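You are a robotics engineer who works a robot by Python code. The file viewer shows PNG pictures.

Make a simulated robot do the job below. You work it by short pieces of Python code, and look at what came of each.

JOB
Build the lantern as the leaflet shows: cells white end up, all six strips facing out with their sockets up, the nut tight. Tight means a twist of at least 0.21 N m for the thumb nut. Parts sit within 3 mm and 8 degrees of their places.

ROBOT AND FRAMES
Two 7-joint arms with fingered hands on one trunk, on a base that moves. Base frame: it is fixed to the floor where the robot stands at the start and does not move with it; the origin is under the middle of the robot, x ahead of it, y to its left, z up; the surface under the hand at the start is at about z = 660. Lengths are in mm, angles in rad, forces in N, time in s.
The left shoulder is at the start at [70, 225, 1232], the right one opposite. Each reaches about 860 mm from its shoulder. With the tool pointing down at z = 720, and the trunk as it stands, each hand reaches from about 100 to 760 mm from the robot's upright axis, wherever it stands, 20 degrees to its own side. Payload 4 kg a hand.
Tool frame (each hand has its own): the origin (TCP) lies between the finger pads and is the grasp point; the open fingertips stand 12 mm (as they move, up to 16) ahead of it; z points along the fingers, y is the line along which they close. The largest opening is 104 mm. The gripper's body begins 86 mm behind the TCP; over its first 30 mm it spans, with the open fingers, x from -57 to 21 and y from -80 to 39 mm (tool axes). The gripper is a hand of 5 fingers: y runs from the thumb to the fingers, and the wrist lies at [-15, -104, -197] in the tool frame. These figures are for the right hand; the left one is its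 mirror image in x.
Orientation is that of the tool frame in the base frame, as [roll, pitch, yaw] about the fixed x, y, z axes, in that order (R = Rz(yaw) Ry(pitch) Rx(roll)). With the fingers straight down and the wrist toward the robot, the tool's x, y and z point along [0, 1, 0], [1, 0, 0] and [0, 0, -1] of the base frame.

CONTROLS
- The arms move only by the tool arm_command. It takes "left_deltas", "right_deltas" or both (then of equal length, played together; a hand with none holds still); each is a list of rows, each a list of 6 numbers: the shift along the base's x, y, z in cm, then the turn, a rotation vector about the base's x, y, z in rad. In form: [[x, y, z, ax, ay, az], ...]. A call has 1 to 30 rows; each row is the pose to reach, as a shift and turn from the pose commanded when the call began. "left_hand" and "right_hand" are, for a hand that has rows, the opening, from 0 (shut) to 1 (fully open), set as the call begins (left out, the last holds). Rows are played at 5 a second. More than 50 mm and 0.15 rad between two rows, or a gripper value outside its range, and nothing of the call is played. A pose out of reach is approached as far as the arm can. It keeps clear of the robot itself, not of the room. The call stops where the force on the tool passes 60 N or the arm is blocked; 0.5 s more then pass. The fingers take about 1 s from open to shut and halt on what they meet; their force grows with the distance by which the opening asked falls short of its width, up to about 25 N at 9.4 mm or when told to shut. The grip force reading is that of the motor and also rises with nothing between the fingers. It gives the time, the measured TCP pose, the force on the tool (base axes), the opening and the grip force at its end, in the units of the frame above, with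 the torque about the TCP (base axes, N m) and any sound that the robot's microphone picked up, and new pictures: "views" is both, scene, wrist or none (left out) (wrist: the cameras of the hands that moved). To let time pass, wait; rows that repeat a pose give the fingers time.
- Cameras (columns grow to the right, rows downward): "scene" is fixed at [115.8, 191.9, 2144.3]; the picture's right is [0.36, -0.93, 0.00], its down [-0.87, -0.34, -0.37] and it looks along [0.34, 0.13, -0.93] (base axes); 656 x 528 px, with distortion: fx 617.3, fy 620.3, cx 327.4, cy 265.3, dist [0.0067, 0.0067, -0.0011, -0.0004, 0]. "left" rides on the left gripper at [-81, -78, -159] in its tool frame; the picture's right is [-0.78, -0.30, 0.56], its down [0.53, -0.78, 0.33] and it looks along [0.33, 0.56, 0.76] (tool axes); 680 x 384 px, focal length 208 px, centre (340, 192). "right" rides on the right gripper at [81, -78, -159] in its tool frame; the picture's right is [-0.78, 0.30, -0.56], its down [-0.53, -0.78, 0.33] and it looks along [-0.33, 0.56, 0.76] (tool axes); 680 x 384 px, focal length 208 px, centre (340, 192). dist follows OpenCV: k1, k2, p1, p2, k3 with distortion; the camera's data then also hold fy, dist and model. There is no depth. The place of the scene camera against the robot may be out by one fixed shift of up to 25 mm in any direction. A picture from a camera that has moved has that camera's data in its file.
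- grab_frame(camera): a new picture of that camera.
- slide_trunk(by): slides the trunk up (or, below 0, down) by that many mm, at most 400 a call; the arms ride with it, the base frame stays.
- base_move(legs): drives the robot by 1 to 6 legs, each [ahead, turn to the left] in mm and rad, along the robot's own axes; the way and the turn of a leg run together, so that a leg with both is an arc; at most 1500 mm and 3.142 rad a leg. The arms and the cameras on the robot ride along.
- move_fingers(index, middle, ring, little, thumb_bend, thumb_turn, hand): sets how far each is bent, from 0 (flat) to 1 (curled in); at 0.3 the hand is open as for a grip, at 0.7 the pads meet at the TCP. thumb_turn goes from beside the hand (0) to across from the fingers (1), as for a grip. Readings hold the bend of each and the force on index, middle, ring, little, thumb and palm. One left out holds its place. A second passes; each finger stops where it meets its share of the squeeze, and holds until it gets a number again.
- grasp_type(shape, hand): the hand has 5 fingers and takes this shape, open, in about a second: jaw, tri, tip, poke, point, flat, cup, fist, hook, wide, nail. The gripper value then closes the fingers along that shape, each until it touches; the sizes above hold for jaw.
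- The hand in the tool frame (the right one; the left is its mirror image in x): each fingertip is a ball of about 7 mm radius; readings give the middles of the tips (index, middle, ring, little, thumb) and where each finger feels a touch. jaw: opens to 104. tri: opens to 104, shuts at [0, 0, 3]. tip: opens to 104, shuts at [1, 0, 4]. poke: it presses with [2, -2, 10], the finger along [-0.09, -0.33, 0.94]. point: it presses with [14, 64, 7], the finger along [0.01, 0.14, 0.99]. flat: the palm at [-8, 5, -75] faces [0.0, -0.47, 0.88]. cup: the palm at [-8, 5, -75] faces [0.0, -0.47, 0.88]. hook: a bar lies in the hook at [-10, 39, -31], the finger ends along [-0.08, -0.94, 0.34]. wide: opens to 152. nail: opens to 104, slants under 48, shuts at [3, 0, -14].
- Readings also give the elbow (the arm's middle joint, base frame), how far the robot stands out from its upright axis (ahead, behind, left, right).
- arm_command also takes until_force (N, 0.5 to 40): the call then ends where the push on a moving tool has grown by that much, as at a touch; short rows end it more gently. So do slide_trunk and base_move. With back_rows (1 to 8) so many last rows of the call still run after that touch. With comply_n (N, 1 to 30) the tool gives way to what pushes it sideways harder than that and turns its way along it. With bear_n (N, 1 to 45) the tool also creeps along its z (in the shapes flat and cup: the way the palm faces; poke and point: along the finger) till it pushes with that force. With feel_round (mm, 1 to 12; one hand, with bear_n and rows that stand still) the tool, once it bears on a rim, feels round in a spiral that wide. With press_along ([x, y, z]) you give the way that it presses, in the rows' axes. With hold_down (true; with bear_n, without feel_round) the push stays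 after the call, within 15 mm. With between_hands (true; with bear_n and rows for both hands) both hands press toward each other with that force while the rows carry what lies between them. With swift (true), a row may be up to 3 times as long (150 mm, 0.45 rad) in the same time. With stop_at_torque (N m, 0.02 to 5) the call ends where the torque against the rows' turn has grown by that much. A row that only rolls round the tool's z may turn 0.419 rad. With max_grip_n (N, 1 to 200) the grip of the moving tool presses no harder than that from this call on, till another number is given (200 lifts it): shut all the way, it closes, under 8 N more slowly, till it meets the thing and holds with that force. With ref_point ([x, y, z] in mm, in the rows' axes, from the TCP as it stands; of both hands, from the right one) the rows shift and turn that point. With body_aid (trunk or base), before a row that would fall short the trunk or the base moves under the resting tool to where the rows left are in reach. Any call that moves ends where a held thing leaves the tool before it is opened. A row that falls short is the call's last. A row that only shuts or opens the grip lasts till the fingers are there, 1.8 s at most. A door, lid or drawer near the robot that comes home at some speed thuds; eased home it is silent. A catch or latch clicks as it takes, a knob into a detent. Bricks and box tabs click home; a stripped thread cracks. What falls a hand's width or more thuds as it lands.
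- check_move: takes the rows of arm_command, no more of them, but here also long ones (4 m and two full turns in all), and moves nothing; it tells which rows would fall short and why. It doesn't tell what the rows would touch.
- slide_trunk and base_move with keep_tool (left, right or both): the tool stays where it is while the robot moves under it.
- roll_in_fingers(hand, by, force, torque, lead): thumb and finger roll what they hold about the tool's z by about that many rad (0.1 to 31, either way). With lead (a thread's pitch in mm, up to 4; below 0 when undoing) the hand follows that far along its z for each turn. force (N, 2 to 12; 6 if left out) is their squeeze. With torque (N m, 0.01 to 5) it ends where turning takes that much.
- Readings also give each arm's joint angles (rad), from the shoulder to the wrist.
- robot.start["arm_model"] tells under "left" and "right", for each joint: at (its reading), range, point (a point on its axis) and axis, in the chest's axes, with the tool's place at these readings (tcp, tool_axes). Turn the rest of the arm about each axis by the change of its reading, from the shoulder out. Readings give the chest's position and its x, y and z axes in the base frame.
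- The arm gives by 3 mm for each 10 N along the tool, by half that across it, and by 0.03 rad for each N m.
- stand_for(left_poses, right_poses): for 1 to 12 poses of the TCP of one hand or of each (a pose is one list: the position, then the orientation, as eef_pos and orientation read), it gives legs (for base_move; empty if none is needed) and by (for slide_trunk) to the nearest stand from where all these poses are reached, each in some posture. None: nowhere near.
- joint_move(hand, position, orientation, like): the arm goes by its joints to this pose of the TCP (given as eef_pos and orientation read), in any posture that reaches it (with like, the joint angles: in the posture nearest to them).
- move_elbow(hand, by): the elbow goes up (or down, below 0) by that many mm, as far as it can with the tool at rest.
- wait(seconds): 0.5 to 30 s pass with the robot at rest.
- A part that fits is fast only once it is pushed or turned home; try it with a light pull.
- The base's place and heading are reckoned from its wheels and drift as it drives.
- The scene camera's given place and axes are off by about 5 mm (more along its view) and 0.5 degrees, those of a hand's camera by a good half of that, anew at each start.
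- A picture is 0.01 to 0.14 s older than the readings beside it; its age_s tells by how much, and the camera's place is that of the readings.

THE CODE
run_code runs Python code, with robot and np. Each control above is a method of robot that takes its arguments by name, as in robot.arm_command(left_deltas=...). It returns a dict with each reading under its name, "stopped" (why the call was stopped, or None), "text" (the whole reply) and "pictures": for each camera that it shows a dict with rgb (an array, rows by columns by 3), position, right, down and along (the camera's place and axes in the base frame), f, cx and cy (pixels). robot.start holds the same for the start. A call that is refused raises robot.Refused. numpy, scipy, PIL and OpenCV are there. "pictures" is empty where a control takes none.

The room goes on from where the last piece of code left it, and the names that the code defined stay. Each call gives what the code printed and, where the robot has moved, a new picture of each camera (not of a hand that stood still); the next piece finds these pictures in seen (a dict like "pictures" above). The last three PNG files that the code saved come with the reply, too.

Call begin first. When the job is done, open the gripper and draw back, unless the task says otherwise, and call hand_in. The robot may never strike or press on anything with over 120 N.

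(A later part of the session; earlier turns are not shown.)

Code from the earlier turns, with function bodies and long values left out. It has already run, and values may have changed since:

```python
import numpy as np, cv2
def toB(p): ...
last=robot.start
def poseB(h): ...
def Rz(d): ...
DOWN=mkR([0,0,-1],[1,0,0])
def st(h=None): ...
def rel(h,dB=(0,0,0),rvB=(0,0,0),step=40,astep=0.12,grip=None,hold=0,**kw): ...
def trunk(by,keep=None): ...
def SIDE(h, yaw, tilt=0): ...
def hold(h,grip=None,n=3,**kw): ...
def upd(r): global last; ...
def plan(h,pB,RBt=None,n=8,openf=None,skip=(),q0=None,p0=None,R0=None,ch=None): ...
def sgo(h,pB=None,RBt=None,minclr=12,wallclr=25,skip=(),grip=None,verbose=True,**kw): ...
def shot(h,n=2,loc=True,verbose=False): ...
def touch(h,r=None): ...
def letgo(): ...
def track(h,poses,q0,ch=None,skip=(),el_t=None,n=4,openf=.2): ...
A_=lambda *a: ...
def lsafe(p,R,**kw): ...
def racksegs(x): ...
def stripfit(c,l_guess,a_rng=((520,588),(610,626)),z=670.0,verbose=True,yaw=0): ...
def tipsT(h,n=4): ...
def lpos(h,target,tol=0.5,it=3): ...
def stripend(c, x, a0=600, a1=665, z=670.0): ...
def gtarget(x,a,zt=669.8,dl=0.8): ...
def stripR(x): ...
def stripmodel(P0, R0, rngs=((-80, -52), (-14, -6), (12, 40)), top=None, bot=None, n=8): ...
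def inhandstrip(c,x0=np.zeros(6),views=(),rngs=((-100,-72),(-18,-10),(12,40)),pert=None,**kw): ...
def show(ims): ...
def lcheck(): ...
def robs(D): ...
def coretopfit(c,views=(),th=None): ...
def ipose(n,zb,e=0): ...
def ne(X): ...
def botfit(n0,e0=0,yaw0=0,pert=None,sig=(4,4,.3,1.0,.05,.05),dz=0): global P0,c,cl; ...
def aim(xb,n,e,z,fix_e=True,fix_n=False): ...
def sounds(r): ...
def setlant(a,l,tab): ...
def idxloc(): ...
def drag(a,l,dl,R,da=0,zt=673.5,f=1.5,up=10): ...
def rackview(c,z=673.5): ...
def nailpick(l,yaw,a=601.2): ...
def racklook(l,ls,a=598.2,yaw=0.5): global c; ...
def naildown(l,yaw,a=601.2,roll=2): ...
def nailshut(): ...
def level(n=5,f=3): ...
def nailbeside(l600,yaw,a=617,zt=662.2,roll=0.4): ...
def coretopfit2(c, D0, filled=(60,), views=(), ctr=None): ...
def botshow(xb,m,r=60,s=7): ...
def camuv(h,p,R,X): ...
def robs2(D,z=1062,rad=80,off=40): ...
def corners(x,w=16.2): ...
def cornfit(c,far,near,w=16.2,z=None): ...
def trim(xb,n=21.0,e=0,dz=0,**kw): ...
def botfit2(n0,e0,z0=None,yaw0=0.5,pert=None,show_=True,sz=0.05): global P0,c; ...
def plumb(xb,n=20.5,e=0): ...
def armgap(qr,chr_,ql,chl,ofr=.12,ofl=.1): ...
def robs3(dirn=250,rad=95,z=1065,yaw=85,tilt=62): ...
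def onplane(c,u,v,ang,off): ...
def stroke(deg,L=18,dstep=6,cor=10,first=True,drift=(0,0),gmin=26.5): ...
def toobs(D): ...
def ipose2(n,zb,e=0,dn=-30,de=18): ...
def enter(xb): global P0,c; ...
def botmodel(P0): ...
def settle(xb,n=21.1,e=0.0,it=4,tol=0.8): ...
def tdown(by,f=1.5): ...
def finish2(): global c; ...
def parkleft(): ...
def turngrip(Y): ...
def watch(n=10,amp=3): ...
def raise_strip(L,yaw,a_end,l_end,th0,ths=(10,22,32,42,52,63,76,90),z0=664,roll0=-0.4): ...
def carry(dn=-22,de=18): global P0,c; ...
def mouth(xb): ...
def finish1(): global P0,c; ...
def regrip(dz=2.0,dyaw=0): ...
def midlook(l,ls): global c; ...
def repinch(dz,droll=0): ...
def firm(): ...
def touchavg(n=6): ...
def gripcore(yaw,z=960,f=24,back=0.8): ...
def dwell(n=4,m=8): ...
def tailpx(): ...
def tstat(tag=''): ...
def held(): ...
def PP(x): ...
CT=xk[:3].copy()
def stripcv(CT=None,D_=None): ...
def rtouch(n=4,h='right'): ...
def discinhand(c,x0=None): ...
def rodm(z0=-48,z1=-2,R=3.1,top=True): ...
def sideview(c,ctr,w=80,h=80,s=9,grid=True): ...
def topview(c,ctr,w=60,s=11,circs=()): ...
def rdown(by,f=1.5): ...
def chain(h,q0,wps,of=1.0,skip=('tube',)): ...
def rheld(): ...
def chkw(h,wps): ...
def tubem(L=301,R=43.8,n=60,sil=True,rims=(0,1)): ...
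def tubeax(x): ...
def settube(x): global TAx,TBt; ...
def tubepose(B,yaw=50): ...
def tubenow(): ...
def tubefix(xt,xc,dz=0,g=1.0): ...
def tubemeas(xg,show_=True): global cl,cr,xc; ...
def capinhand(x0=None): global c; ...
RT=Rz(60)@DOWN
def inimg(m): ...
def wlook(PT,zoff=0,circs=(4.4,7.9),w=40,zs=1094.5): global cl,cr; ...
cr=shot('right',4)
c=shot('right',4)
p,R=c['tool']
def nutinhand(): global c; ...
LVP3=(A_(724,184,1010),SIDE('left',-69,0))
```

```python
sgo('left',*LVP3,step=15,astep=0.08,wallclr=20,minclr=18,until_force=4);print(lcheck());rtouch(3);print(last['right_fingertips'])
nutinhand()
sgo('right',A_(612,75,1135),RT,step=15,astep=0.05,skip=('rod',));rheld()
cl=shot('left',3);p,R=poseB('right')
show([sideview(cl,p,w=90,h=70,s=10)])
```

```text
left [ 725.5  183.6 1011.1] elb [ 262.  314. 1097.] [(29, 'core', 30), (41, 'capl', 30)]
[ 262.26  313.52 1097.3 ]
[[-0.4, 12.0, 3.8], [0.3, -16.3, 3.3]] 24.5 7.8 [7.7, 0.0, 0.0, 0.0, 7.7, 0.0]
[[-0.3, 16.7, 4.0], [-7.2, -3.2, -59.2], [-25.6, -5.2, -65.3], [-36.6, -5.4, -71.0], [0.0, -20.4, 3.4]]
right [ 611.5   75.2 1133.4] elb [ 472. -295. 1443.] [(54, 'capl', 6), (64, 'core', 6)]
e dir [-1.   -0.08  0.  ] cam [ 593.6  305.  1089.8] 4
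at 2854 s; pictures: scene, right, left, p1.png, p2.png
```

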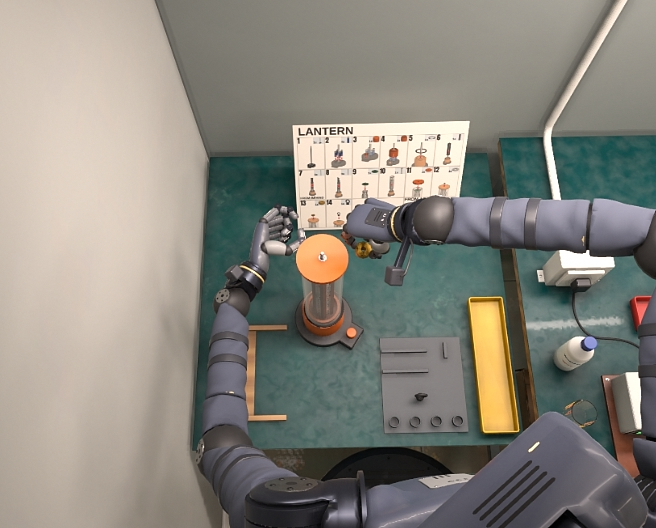

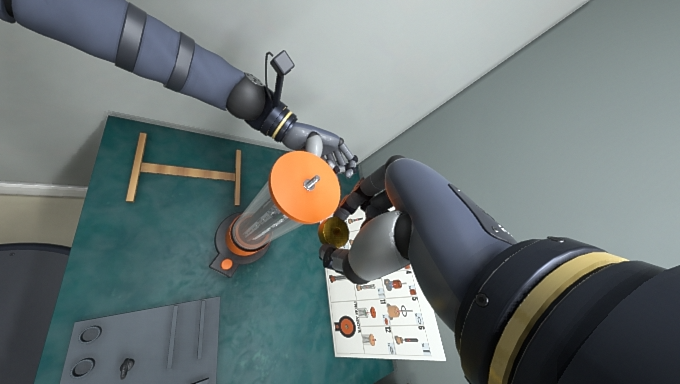

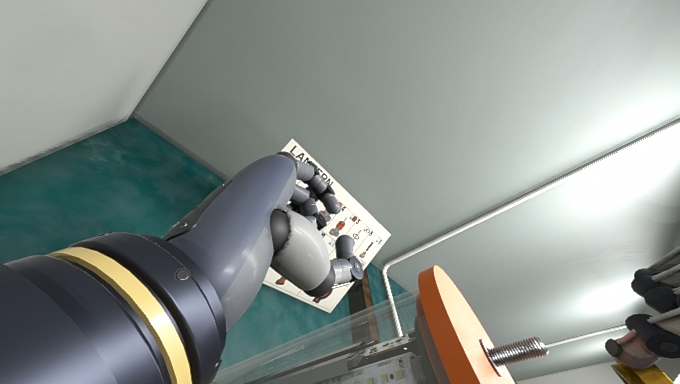

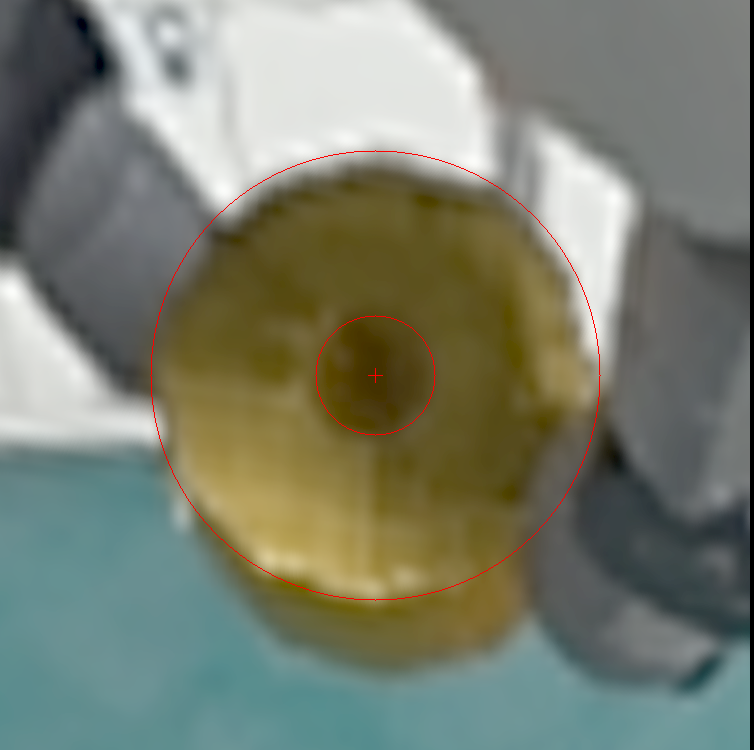

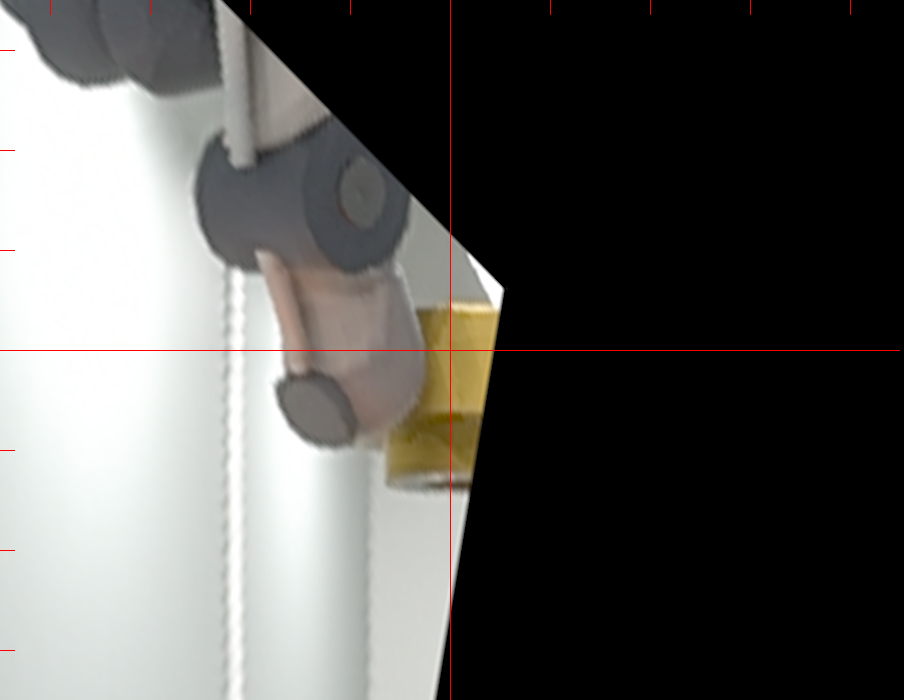

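```python
NB=np.array([0.8,-1.3,13.6])
tg=A_(CT[0]+1.1,CT[1]-0.35,1103)-RT@NB;print(tg)
sgo('right',tg+[0,0,4],RT,step=10,skip=('rod',),minclr=5,until_force=3);rtouch(2)
lpos('right',tg,tol=0.8,it=1)
print(armgap(last['right_joint angles'],None,last['left_joint angles'],None,ofr=.3,ofl=.2))
wlook(NB,zoff=14.4,circs=(4,15),w=50,zs=1100)
```

```text
[ 621.82  148.52 1116.6 ]
right [ 621.8  150.  1119.7] elb [ 479. -228. 1409.] [(41, 'capl', 6), (50, 'core', 6)]
[[0.0, 11.8, 4.0], [-0.6, -15.9, 3.2]] 24.5 7.3 [7.7, 0.0, 0.1, 0.0, 7.6, 0.0]
(96, (np.int64(6), np.int64(30)))
[ 620.8  147.5 1103.8]
['right_touch: [[-0.3, 11.9, 4.0], -, -, -, [0.2, -15.8, 2.8]]'] gap 24.5 ff [7.7, 0.0, 0.0, 0.1, 7.7, 0.0] tips [-0.3, 16.7, 4.0] [0.0, -20.4, 3.4]
e dir [-0.99 -0.16  0.  ] cam [ 593.4  305.3 1089.6] 5
at 2859 s; pictures: scene, right, p3.png
```

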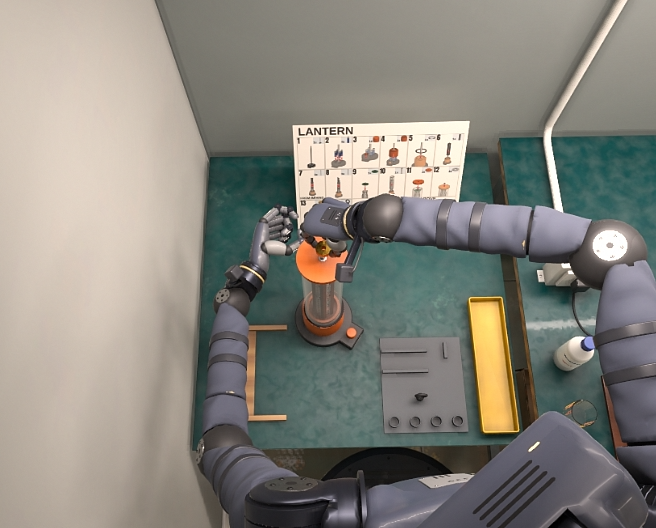

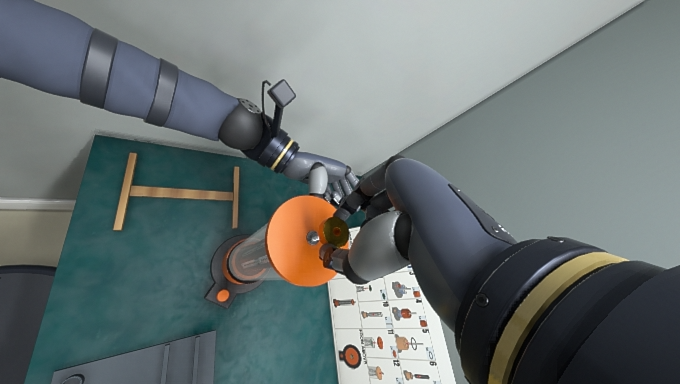

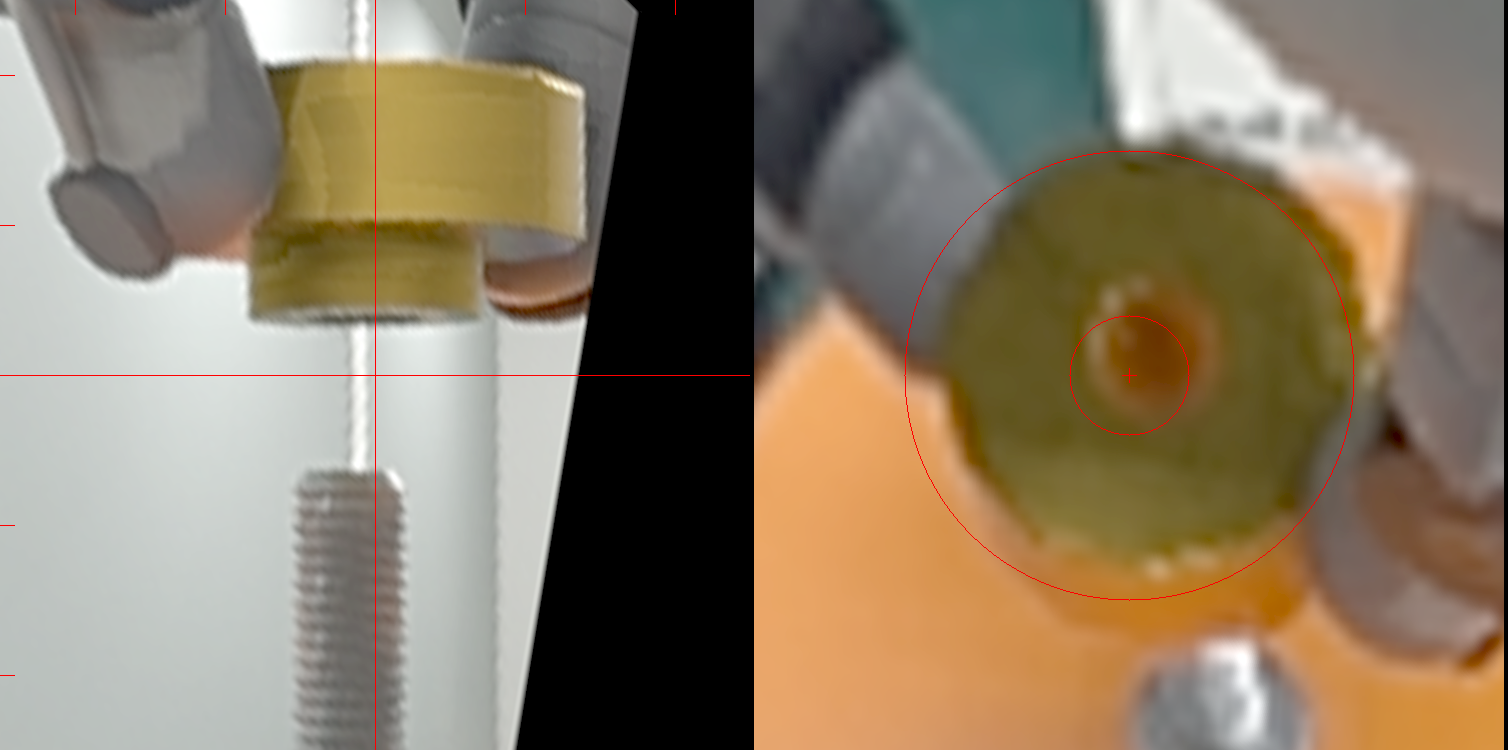

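```python
rel('right',[0.8,1.6,-6.5],step=4,hold=2,until_force=2)
def nlook(PT,ztop,circs,w=44,zs=1100):
    global cl,cr
    cl=shot('left',3);cr=shot('right',5);p,R=poseB('right');P=p+R@PT;print(P.round(1),R[:,2].round(3));touch('right')
    s=int(760/w)
    show([sideview(cl,A_(CT[0],CT[1],zs),w=w,h=w,s=s),topview(cr,A_(CT[0],CT[1],P[2]+ztop),w=w,s=s,circs=circs)])
nlook(NB,14.4,(4,14.4))
show([topview(cr,A_(CT[0],CT[1],1069.7),w=44,s=17,circs=(7.9,)),topview(cr,A_(CT[0],CT[1],1068.2),w=120,s=6,circs=(50.5,))])
```

```text
[ 620.1  148.4 1097.4] [-0.01 -0.01 -1.  ]
['right_touch: [[0.3, 11.6, 4.1], -, -, -, [0.2, -16.9, 2.9]]'] gap 24.5 ff [7.7, 0.0, 0.1, 0.1, 7.7, 0.1] tips [-0.3, 16.7, 4.0] [0.0, -20.4, 3.4]
e dir [-0.99 -0.17  0.  ] cam [ 592.5  305.7 1090.2] 5
at 2860 s; pictures: scene, right, p4.png, p5.png
```

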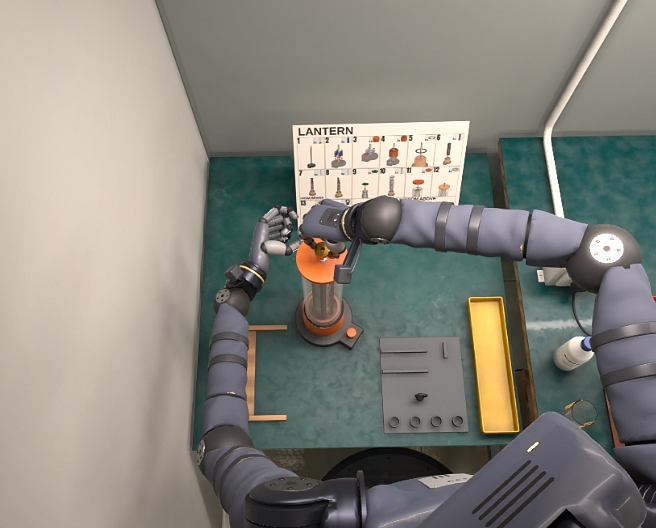

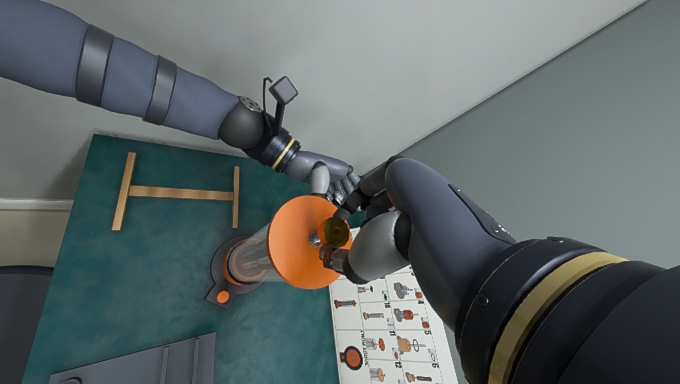

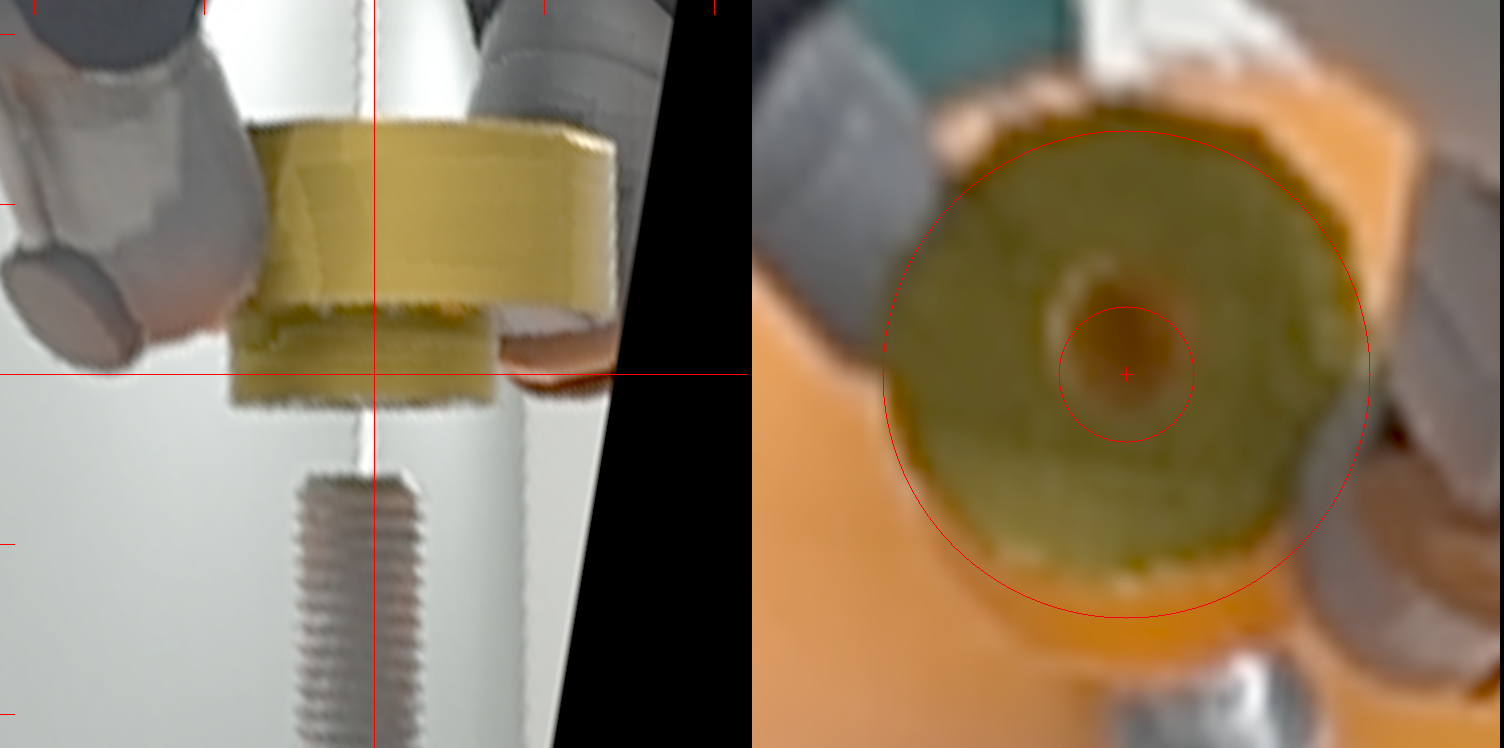

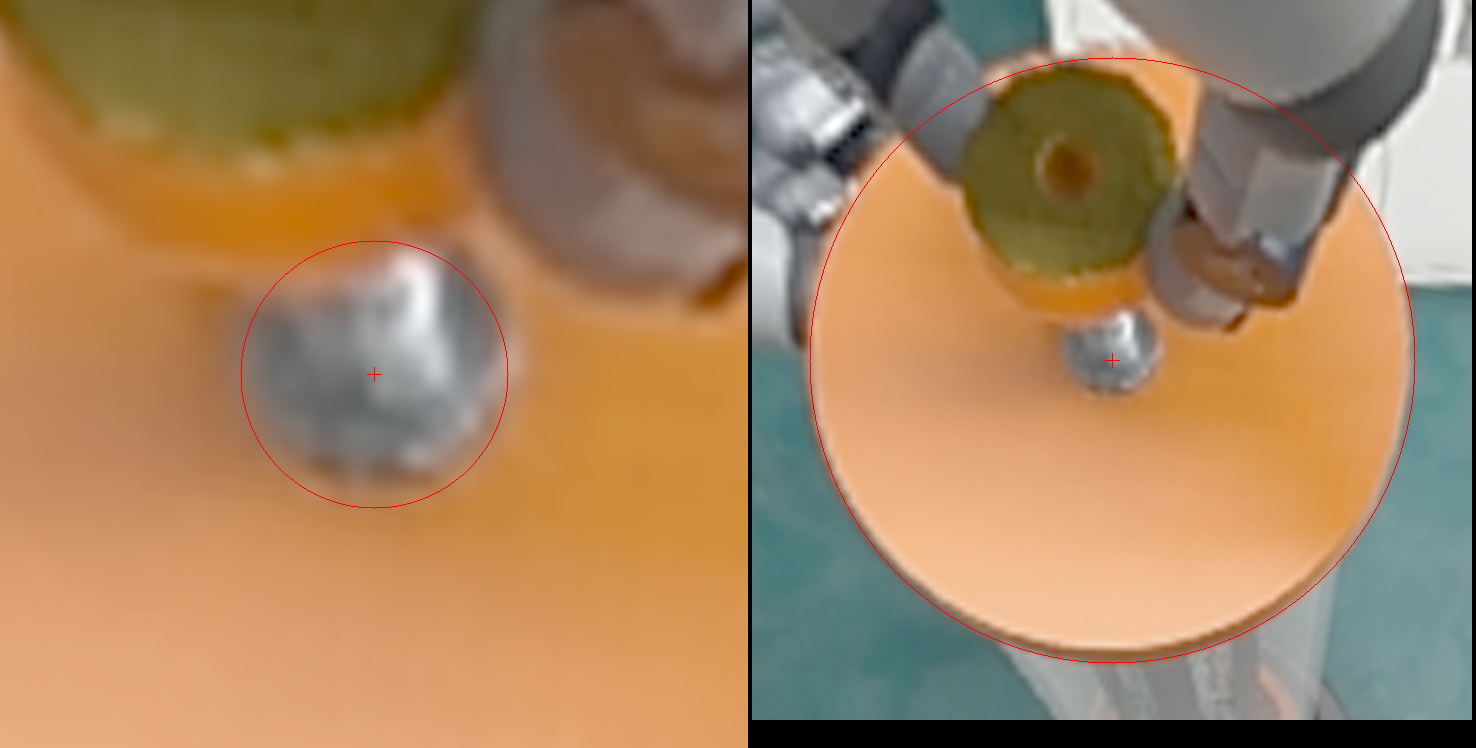

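```python
r=rdown(10,2.5);st('right')
r=upd(robot.wait(seconds=1));print(toB(r['right_mean force']) if 'right_mean force' in r else r['text'][:600])
nlook(NB,14.4,(4,14.4),zs=1095)
```

```text
None [ 0.6 -0.1 -0.8] [ 621.5  147.7 1103.3]
right B [ 621.48  147.72 1103.3 ] z [-0.005, -0.005, -1.0] y [0.5, 0.866, -0.007] F [ 0.59 -0.14 -0.8 ] T [0.02, -0.01, 0.05] gap 24.2 gf 8.0 ff [7.7, 0.1, 0.1, 0.0, 7.7, 0.0] elb [ 479.54 -231.29 1377.5 ] q [1.6, -0.03, -1.84, 1.28, 1.46, -0.7, 0.36]
[ 0.29  0.2  -0.29]
[ 620.3  147.  1089.3] [-0.01 -0.01 -1.  ]
['right_touch: [[-0.2, 12.3, 3.3], -, -, -, [-0.5, -14.8, 2.1]]'] gap 24.2 ff [7.6, 0.0, 0.0, 0.1, 7.7, 0.0] tips [-0.3, 16.7, 4.0] [0.0, -20.4, 3.4]
e dir [-0.99 -0.17  0.  ] cam [ 592.7  305.3 1090.4] 4
at 2862 s; pictures: scene, right, p6.png
```

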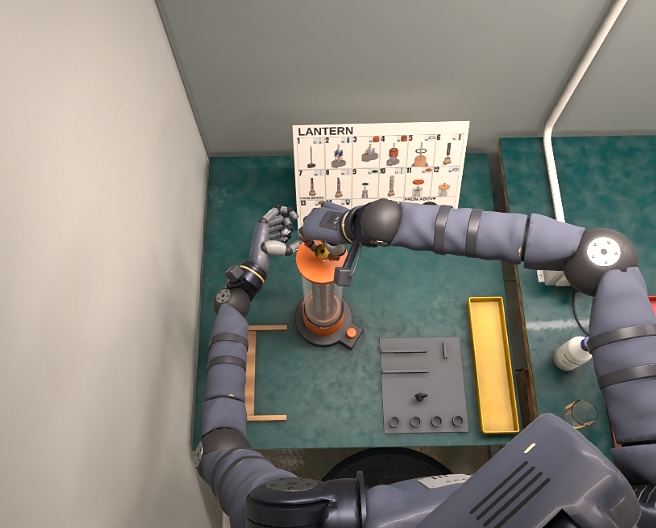

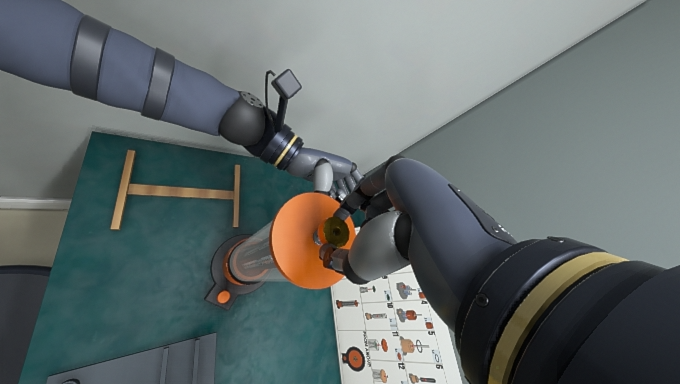

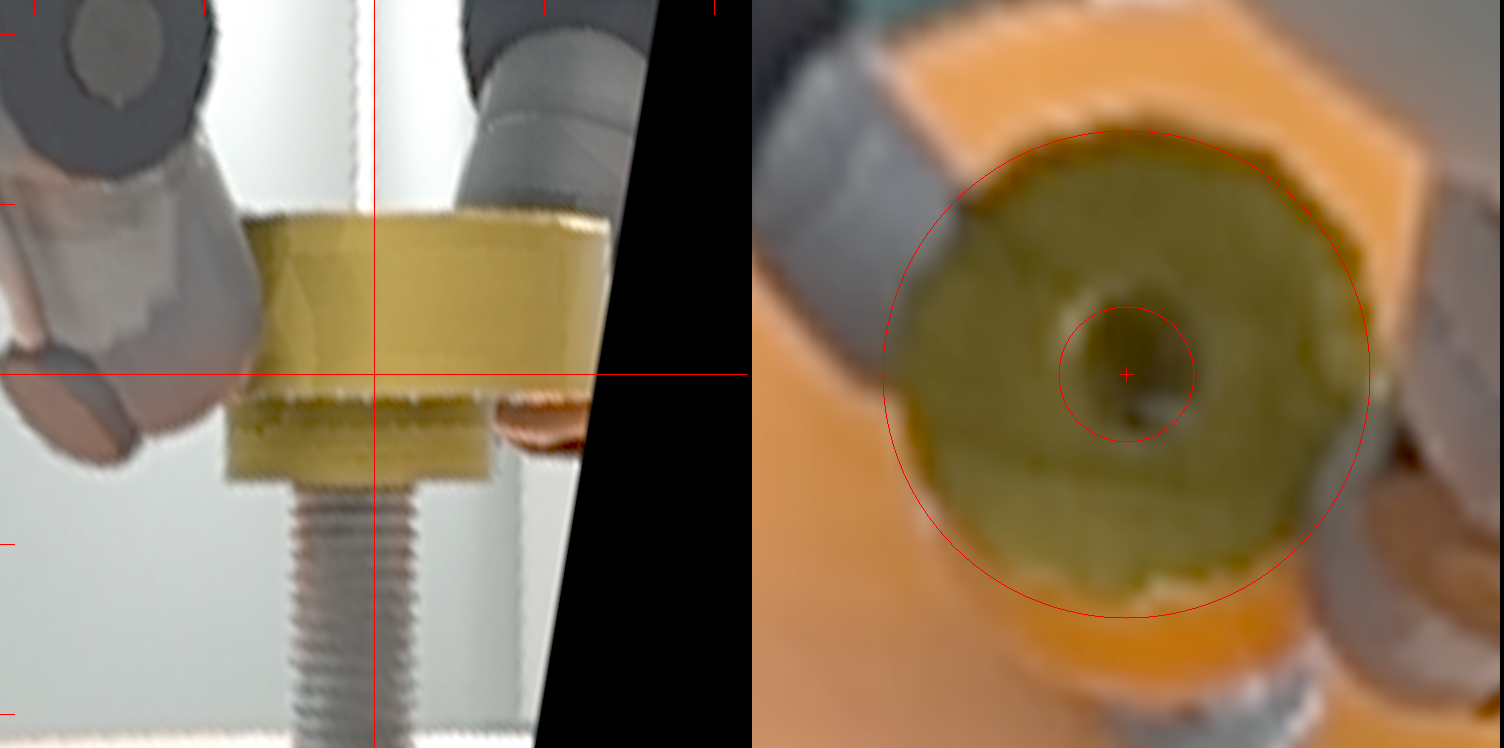

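```python
r=rdown(6,2.5);st('right')
r=upd(robot.wait(seconds=1));print(toB(r['right_mean force']))
nlook(NB,14.4,(4,14.4),zs=1095)
```

```text
None [-0.4 -0.3  0.6] [ 621.5  148.7 1095. ]
right B [ 621.55  148.66 1095.  ] z [-0.005, -0.005, -1.0] y [0.5, 0.866, -0.007] F [-0.43 -0.26  0.6 ] T [0.01, 0.01, -0.03] gap 24.2 gf 7.8 ff [7.7, 0.1, 0.1, 0.0, 7.7, 0.1] elb [ 481.57 -229.53 1367.4 ] q [1.6, -0.03, -1.85, 1.28, 1.46, -0.7, 0.36]
[-0.12  0.04 -0.61]
[ 620.   148.  1081.3] [-0.01 -0.01 -1.  ]
['right_touch: [[0.7, 13.6, 4.5], -, -, -, [-0.5, -15.1, 3.0]]'] gap 24.2 ff [7.7, 0.0, 0.0, 0.1, 7.8, 0.1] tips [-0.3, 16.7, 4.0] [0.0, -20.4, 3.4]
e dir [-0.99 -0.17  0.  ] cam [ 592.5  305.4 1090.2] 5
at 2865 s; pictures: scene, right, p0.png
```

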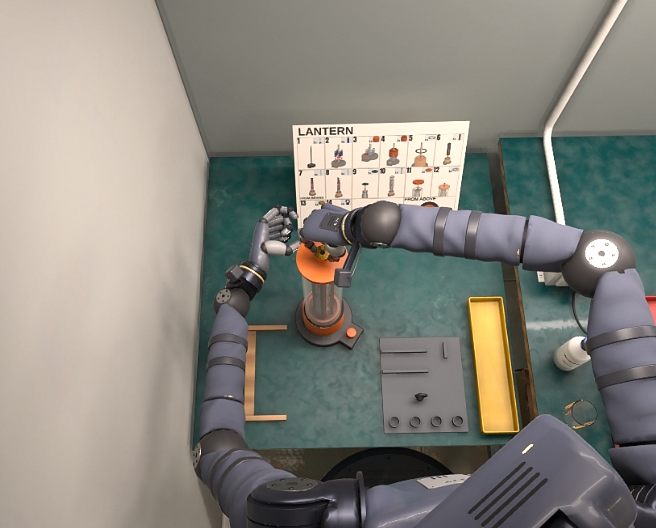

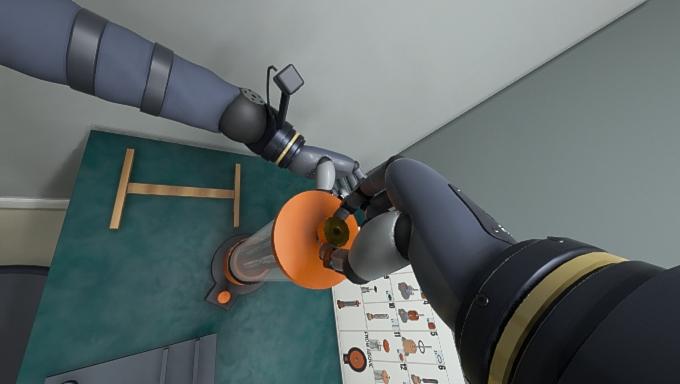

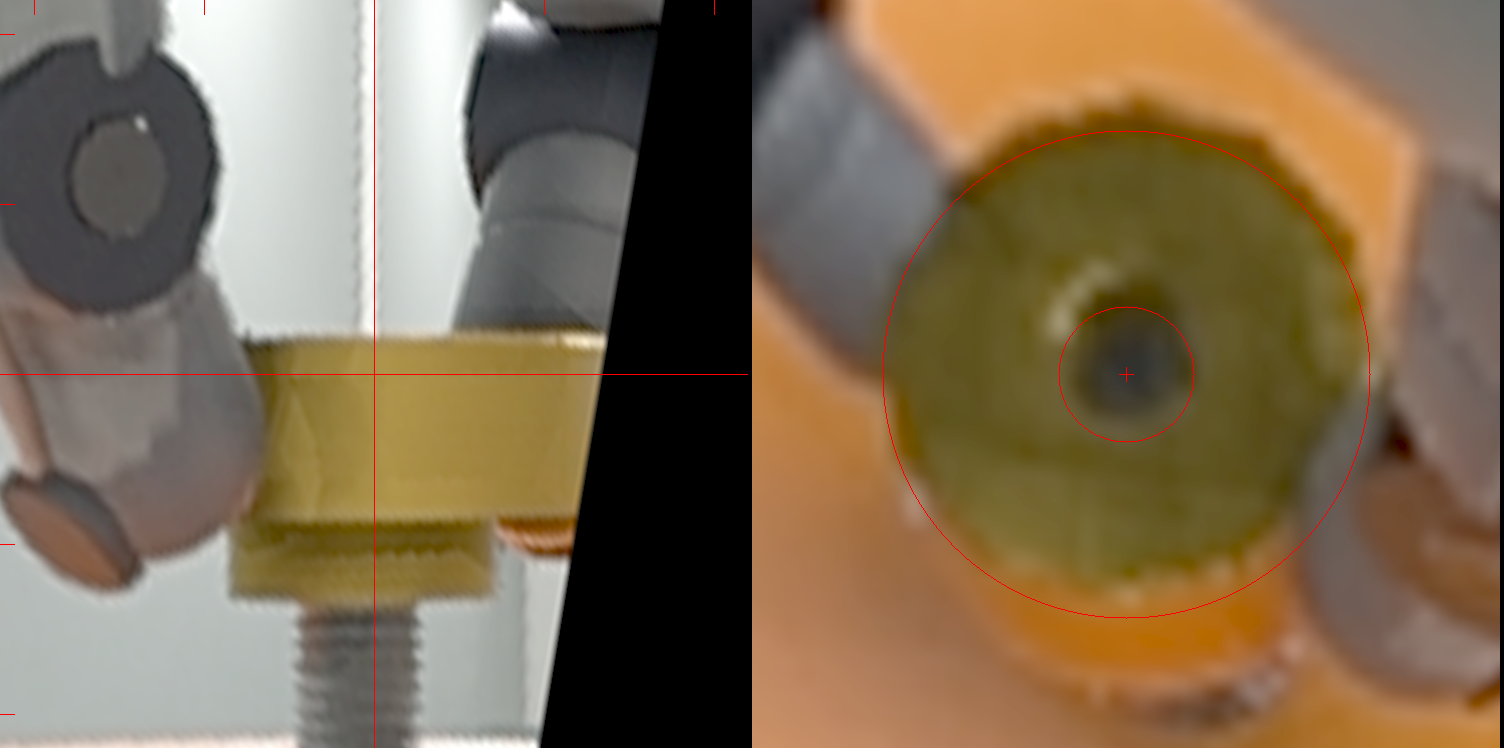

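```python
r=rdown(13,2.5);st('right')
r=upd(robot.wait(seconds=1));print(toB(r['right_mean force']));print(lcheck())
nlook(NB,14.4,(4,14.4),zs=1085)
```

```text
>> stopped: the force on the tool changed by as much as was asked; the commanded pose is now the measured one
the force on the tool changed by as much as was asked; the commanded pose is now the measured one [-0.   0.2 -0.8] [ 621.4  148.4 1087.3]
right B [ 621.44  148.39 1087.3 ] z [-0.004, -0.003, -1.0] y [0.5, 0.866, -0.005] F [-0.02  0.22 -0.8 ] T [0.04, -0.03, -0.01] gap 24.3 gf 7.7 ff [7.9, 0.1, 0.0, 0.0, 7.4, 0.0] elb [ 479.04 -231.73 1359.4 ] q [1.6, -0.03, -1.84, 1.28, 1.46, -0.7, 0.36]
[ 0.17 -0.21 -0.34]
[ 255.66  329.   1073.3 ]
[ 620.1  147.6 1073.6] [-0. -0. -1.]
['right_touch: [[-0.3, 12.6, 4.0], -, -, -, [0.2, -13.9, 2.7]]'] gap 24.5 ff [7.6, 0.0, 0.1, 0.1, 7.8, 0.0] tips [0.6, 16.7, 4.1] [0.6, -20.9, 3.0]
e dir [-0.99 -0.17  0.  ] cam [ 592.5  305.3 1090.3] 5
at 2867 s; pictures: scene, right, p1.png
```

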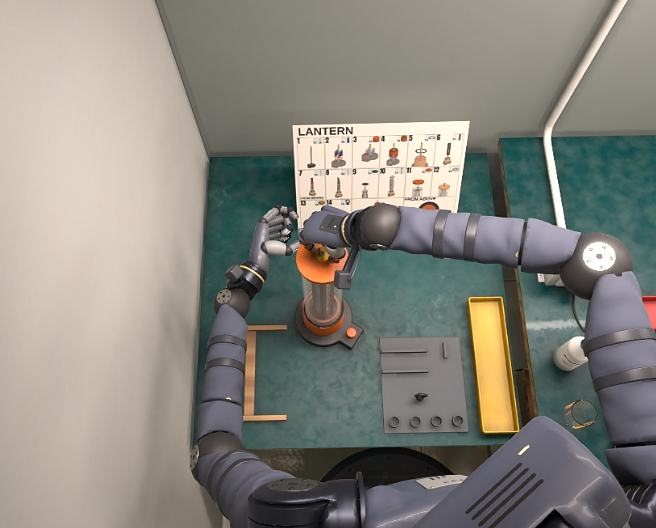

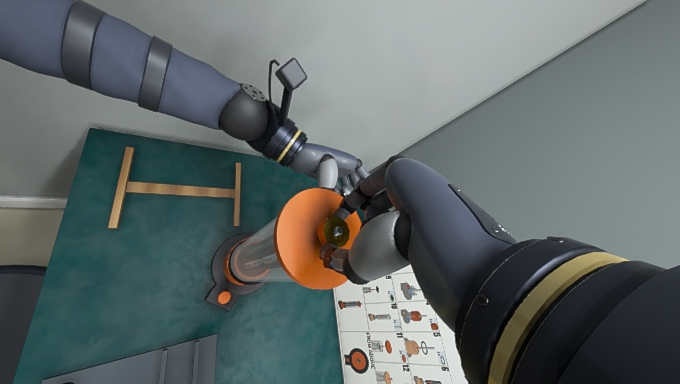

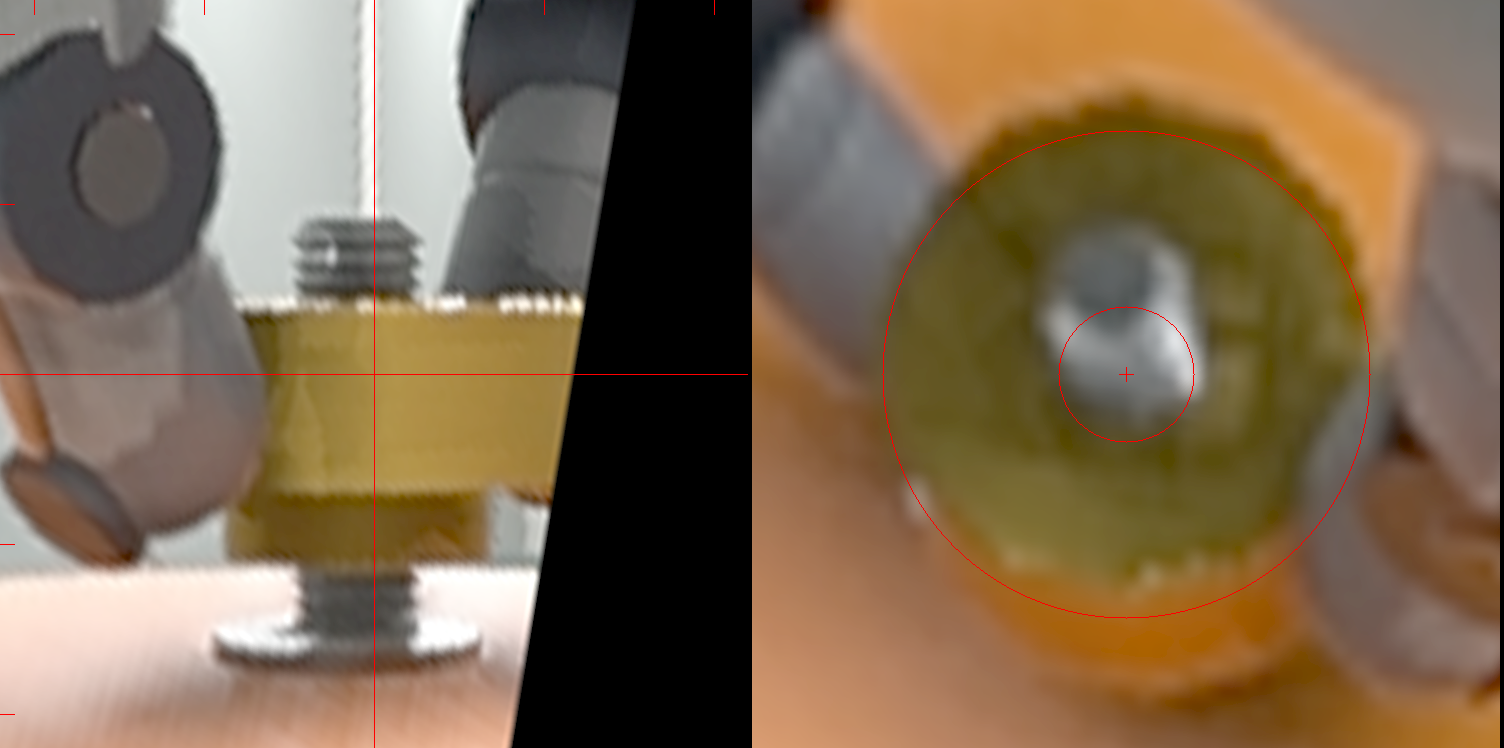

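```python
r=hold('right',None,5,bear_n=2.5);st('right')
r=upd(robot.roll_in_fingers(hand='right',by=6.3,force=6,torque=0.25,lead=1.25))
print(r['text'][:1800])
st('right')
nlook(NB,14.4,(4,14.4),zs=1085)
```

```text
right B [ 621.53  148.35 1086.8 ] z [-0.004, -0.003, -1.0] y [0.5, 0.866, -0.005] F [ 1.2 -0.5  2.2] T [0.05, -0.01, 0.02] gap 24.5 gf 7.7 ff [7.7, 0.0, 0.0, 0.0, 8.2, 0.0] elb [ 477.12 -231.92 1360.  ] q [1.6, -0.04, -1.84, 1.28, 1.46, -0.7, 0.36]
  >> fingers rolled: 6.266
  >> strokes: 9
clock: 2886.8
left_eef_pos: [600.9, 446.0, 1011.1]
left_orientation: [-0.428, 1.568, -1.236]
left_ft_force: [0.3, -1.0, 0.4]
left_wrist_torque: [-0.02, -0.02, -0.01]
left_finger_gap: 23.2
left_finger_force: 0.1
left_shape: nail
left_bend: [0.72, 0.93, 0.95, 0.96, 0.5, 1.0]
left_finger forces: [0.1, 0.0, 0.0, 0.0, 0.0, 0.0]
left_fingertips: [[-2.6, 17.9, -13.4], [8.6, -4.7, -46.9], [25.8, -7.0, -55.3], [36.2, -7.0, -62.5], [-2.9, -19.4, -14.5]]
left_joint angles: [0.278, 0.452, -0.244, 1.159, -0.738, 0.553, 2.763]
left_elbow: [111.0, 401.6, 1073.3]
right_eef_pos: [518.0, 374.3, 1084.2]
right_orientation: [-3.135, -0.002, 3.009]
right_ft_force: [-0.3, -0.3, -0.3]
right_wrist_torque: [-0.01, 0.03, 0.02]
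right_finger_gap: 33.1
right_finger_force: 0.0
right_shape: tip
right_bend: [0.59, 0.96, 0.98, 0.99, 0.58, 1.0]
right_finger forces: [0.0, 0.1, 0.0, 0.0, 0.0, 0.0]
right_fingertips: [[6.8, 21.8, 3.6], [-7.6, -2.9, -52.2], [-24.4, -5.8, -59.5], [-37.3, -7.1, -66.3], [-6.8, -23.4, 3.1]]
right_joint angles: [1.597, -0.035, -1.847, 1.276, 1.461, -0.698, 0.361]
right_elbow: [530.5, -32.5, 1359.6]
trunk travel left (down, up): [-853.0, 87.0]
robot x, y, heading: [88.3, 2.5, 0.382]
stands out: [686.0, 270.0, 435.0, 308.0]
chest position: [89.5, -0.7, 1355.3]
chest axes: [[0.9274, 0.374, -0.0002], [-0.374, 0.9274, -0.0002], [0.0001, 0.0002, 1.0]]
stops so far: 1
fingers rolled: 6.266
strokes: 9
right B [ 621.55  148.66 1084.2 ] z [-0.005, -0.005, -1.0] y [0.5, 0.866, -0.007] F [-0.39 -0.16 -0.3 ] T [0.0, 0.03, 0.02] gap 33.1 gf 0.0 ff [0.0, 0.1, 0.0, 0.0, 0.0, 0.0] elb [ 478.09 -232.21 1359.6 ] q [1.6, -0.04, -1.85, 1.28, 1.46, -0.7, 0.36]
[ 620.1  147.9 1070.6] [-0.01 -0.01 -1.  ]
[] gap 33.1 ff [0.0, 0.1, 0.0, 0.0, 0.0, 0.0] tips [6.8, 21.8, 3.6] [-6.8, -23.4, 3.1]
e dir [-0.99 -0.17  0.  ] cam [ 592.5  305.4 1090.2] 5
at 2887 s; pictures: scene, right, p2.png
```

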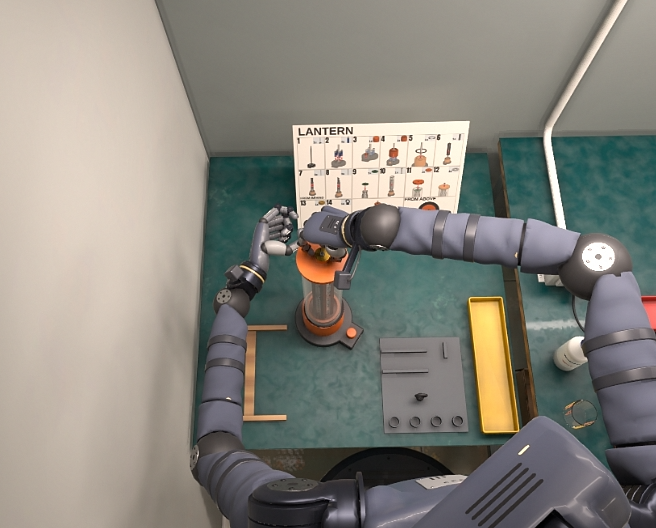

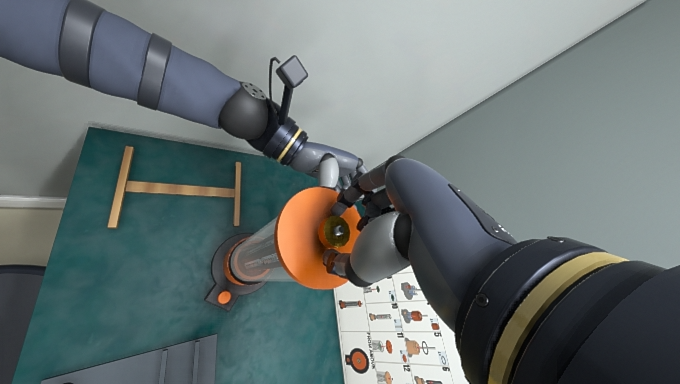

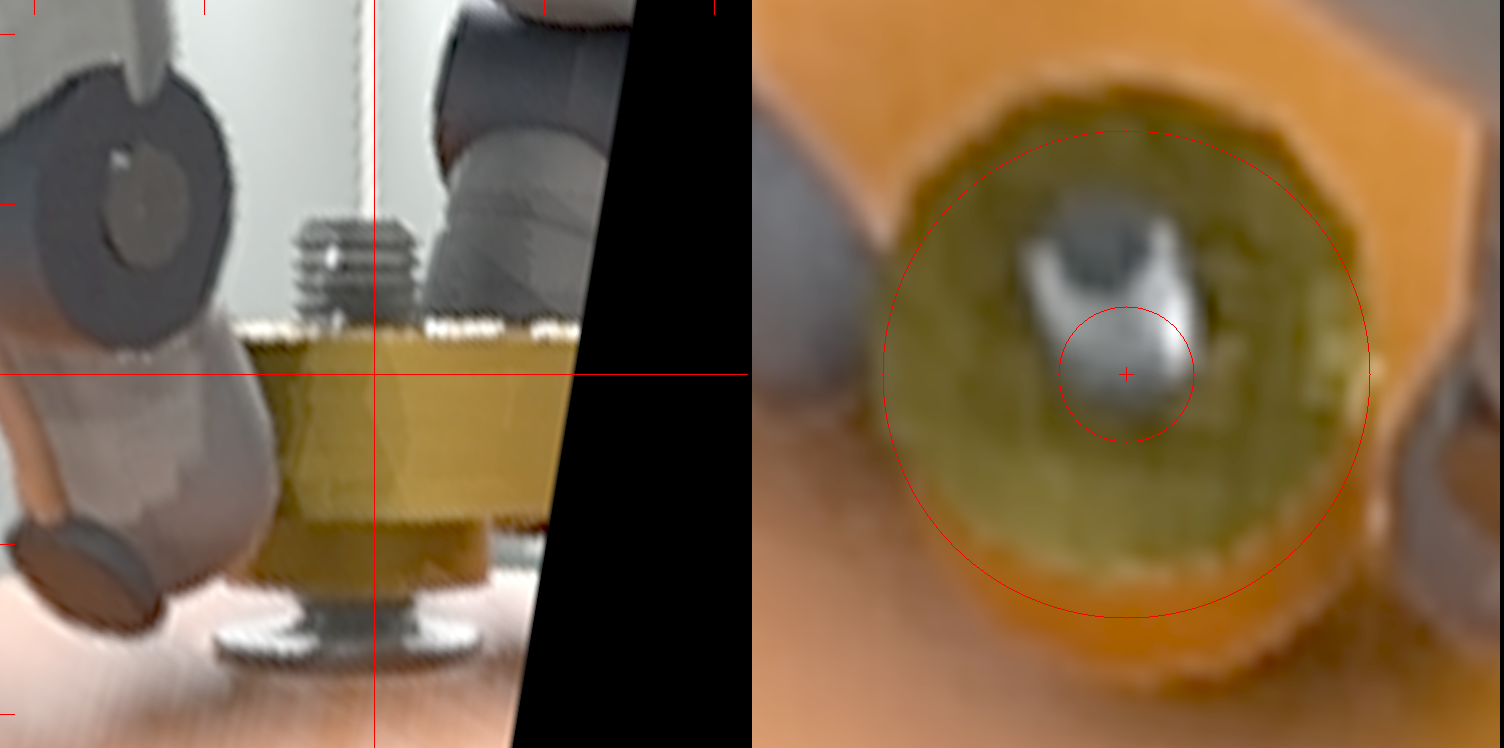

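```python
rel('right',[0,0,1.8],hold=2);print(poseB('right')[0].round(1))
r=upd(robot.roll_in_fingers(hand='right',by=19,force=7,torque=0.12,lead=1.25))
print(r['stopped'],[l for l in r['text'].split('\n') if not l.startswith(('left_','right_','chest','robot x','stands','trunk'))])
st('right')
nlook(NB,14.4,(4,14.4),zs=1085)
```

```text
[ 622.3  147.9 1084.8]
  >> fingers rolled: 14.19
  >> strokes: 21
  >> stopped: the twist at the wrist rose to the torque asked for
the twist at the wrist rose to the torque asked for ['clock: 2945.8', 'stops so far: 1', 'fingers rolled: 14.19', 'strokes: 21', 'stopped: the twist at the wrist rose to the torque asked for']
right B [ 623.01  149.58 1079.4 ] z [-0.003, -0.002, -1.0] y [0.255, 0.967, -0.003] F [ 0.63 -0.04  1.1 ] T [0.0, 0.01, 0.01] gap 31.0 gf 0.2 ff [0.1, 0.0, 0.1, 0.0, 0.6, 0.0] elb [ 478.55 -234.23 1319.7 ] q [1.47, -0.02, -1.67, 1.16, 1.62, -0.8, -0.17]
[ 621.9  148.5 1065.8] [-0. -0. -1.]
['right_touch: [-, -, -, -, [2.5, -26.7, 11.5]]'] gap 31.0 ff [0.1, 0.0, 0.1, 0.0, 0.6, 0.0] tips [1.4, 20.2, 4.0] [-0.9, -23.8, 3.2]
e dir [-0.99 -0.17  0.  ] cam [ 592.4  305.3 1090.3] 5
at 2946 s; pictures: scene, right, p3.png
```

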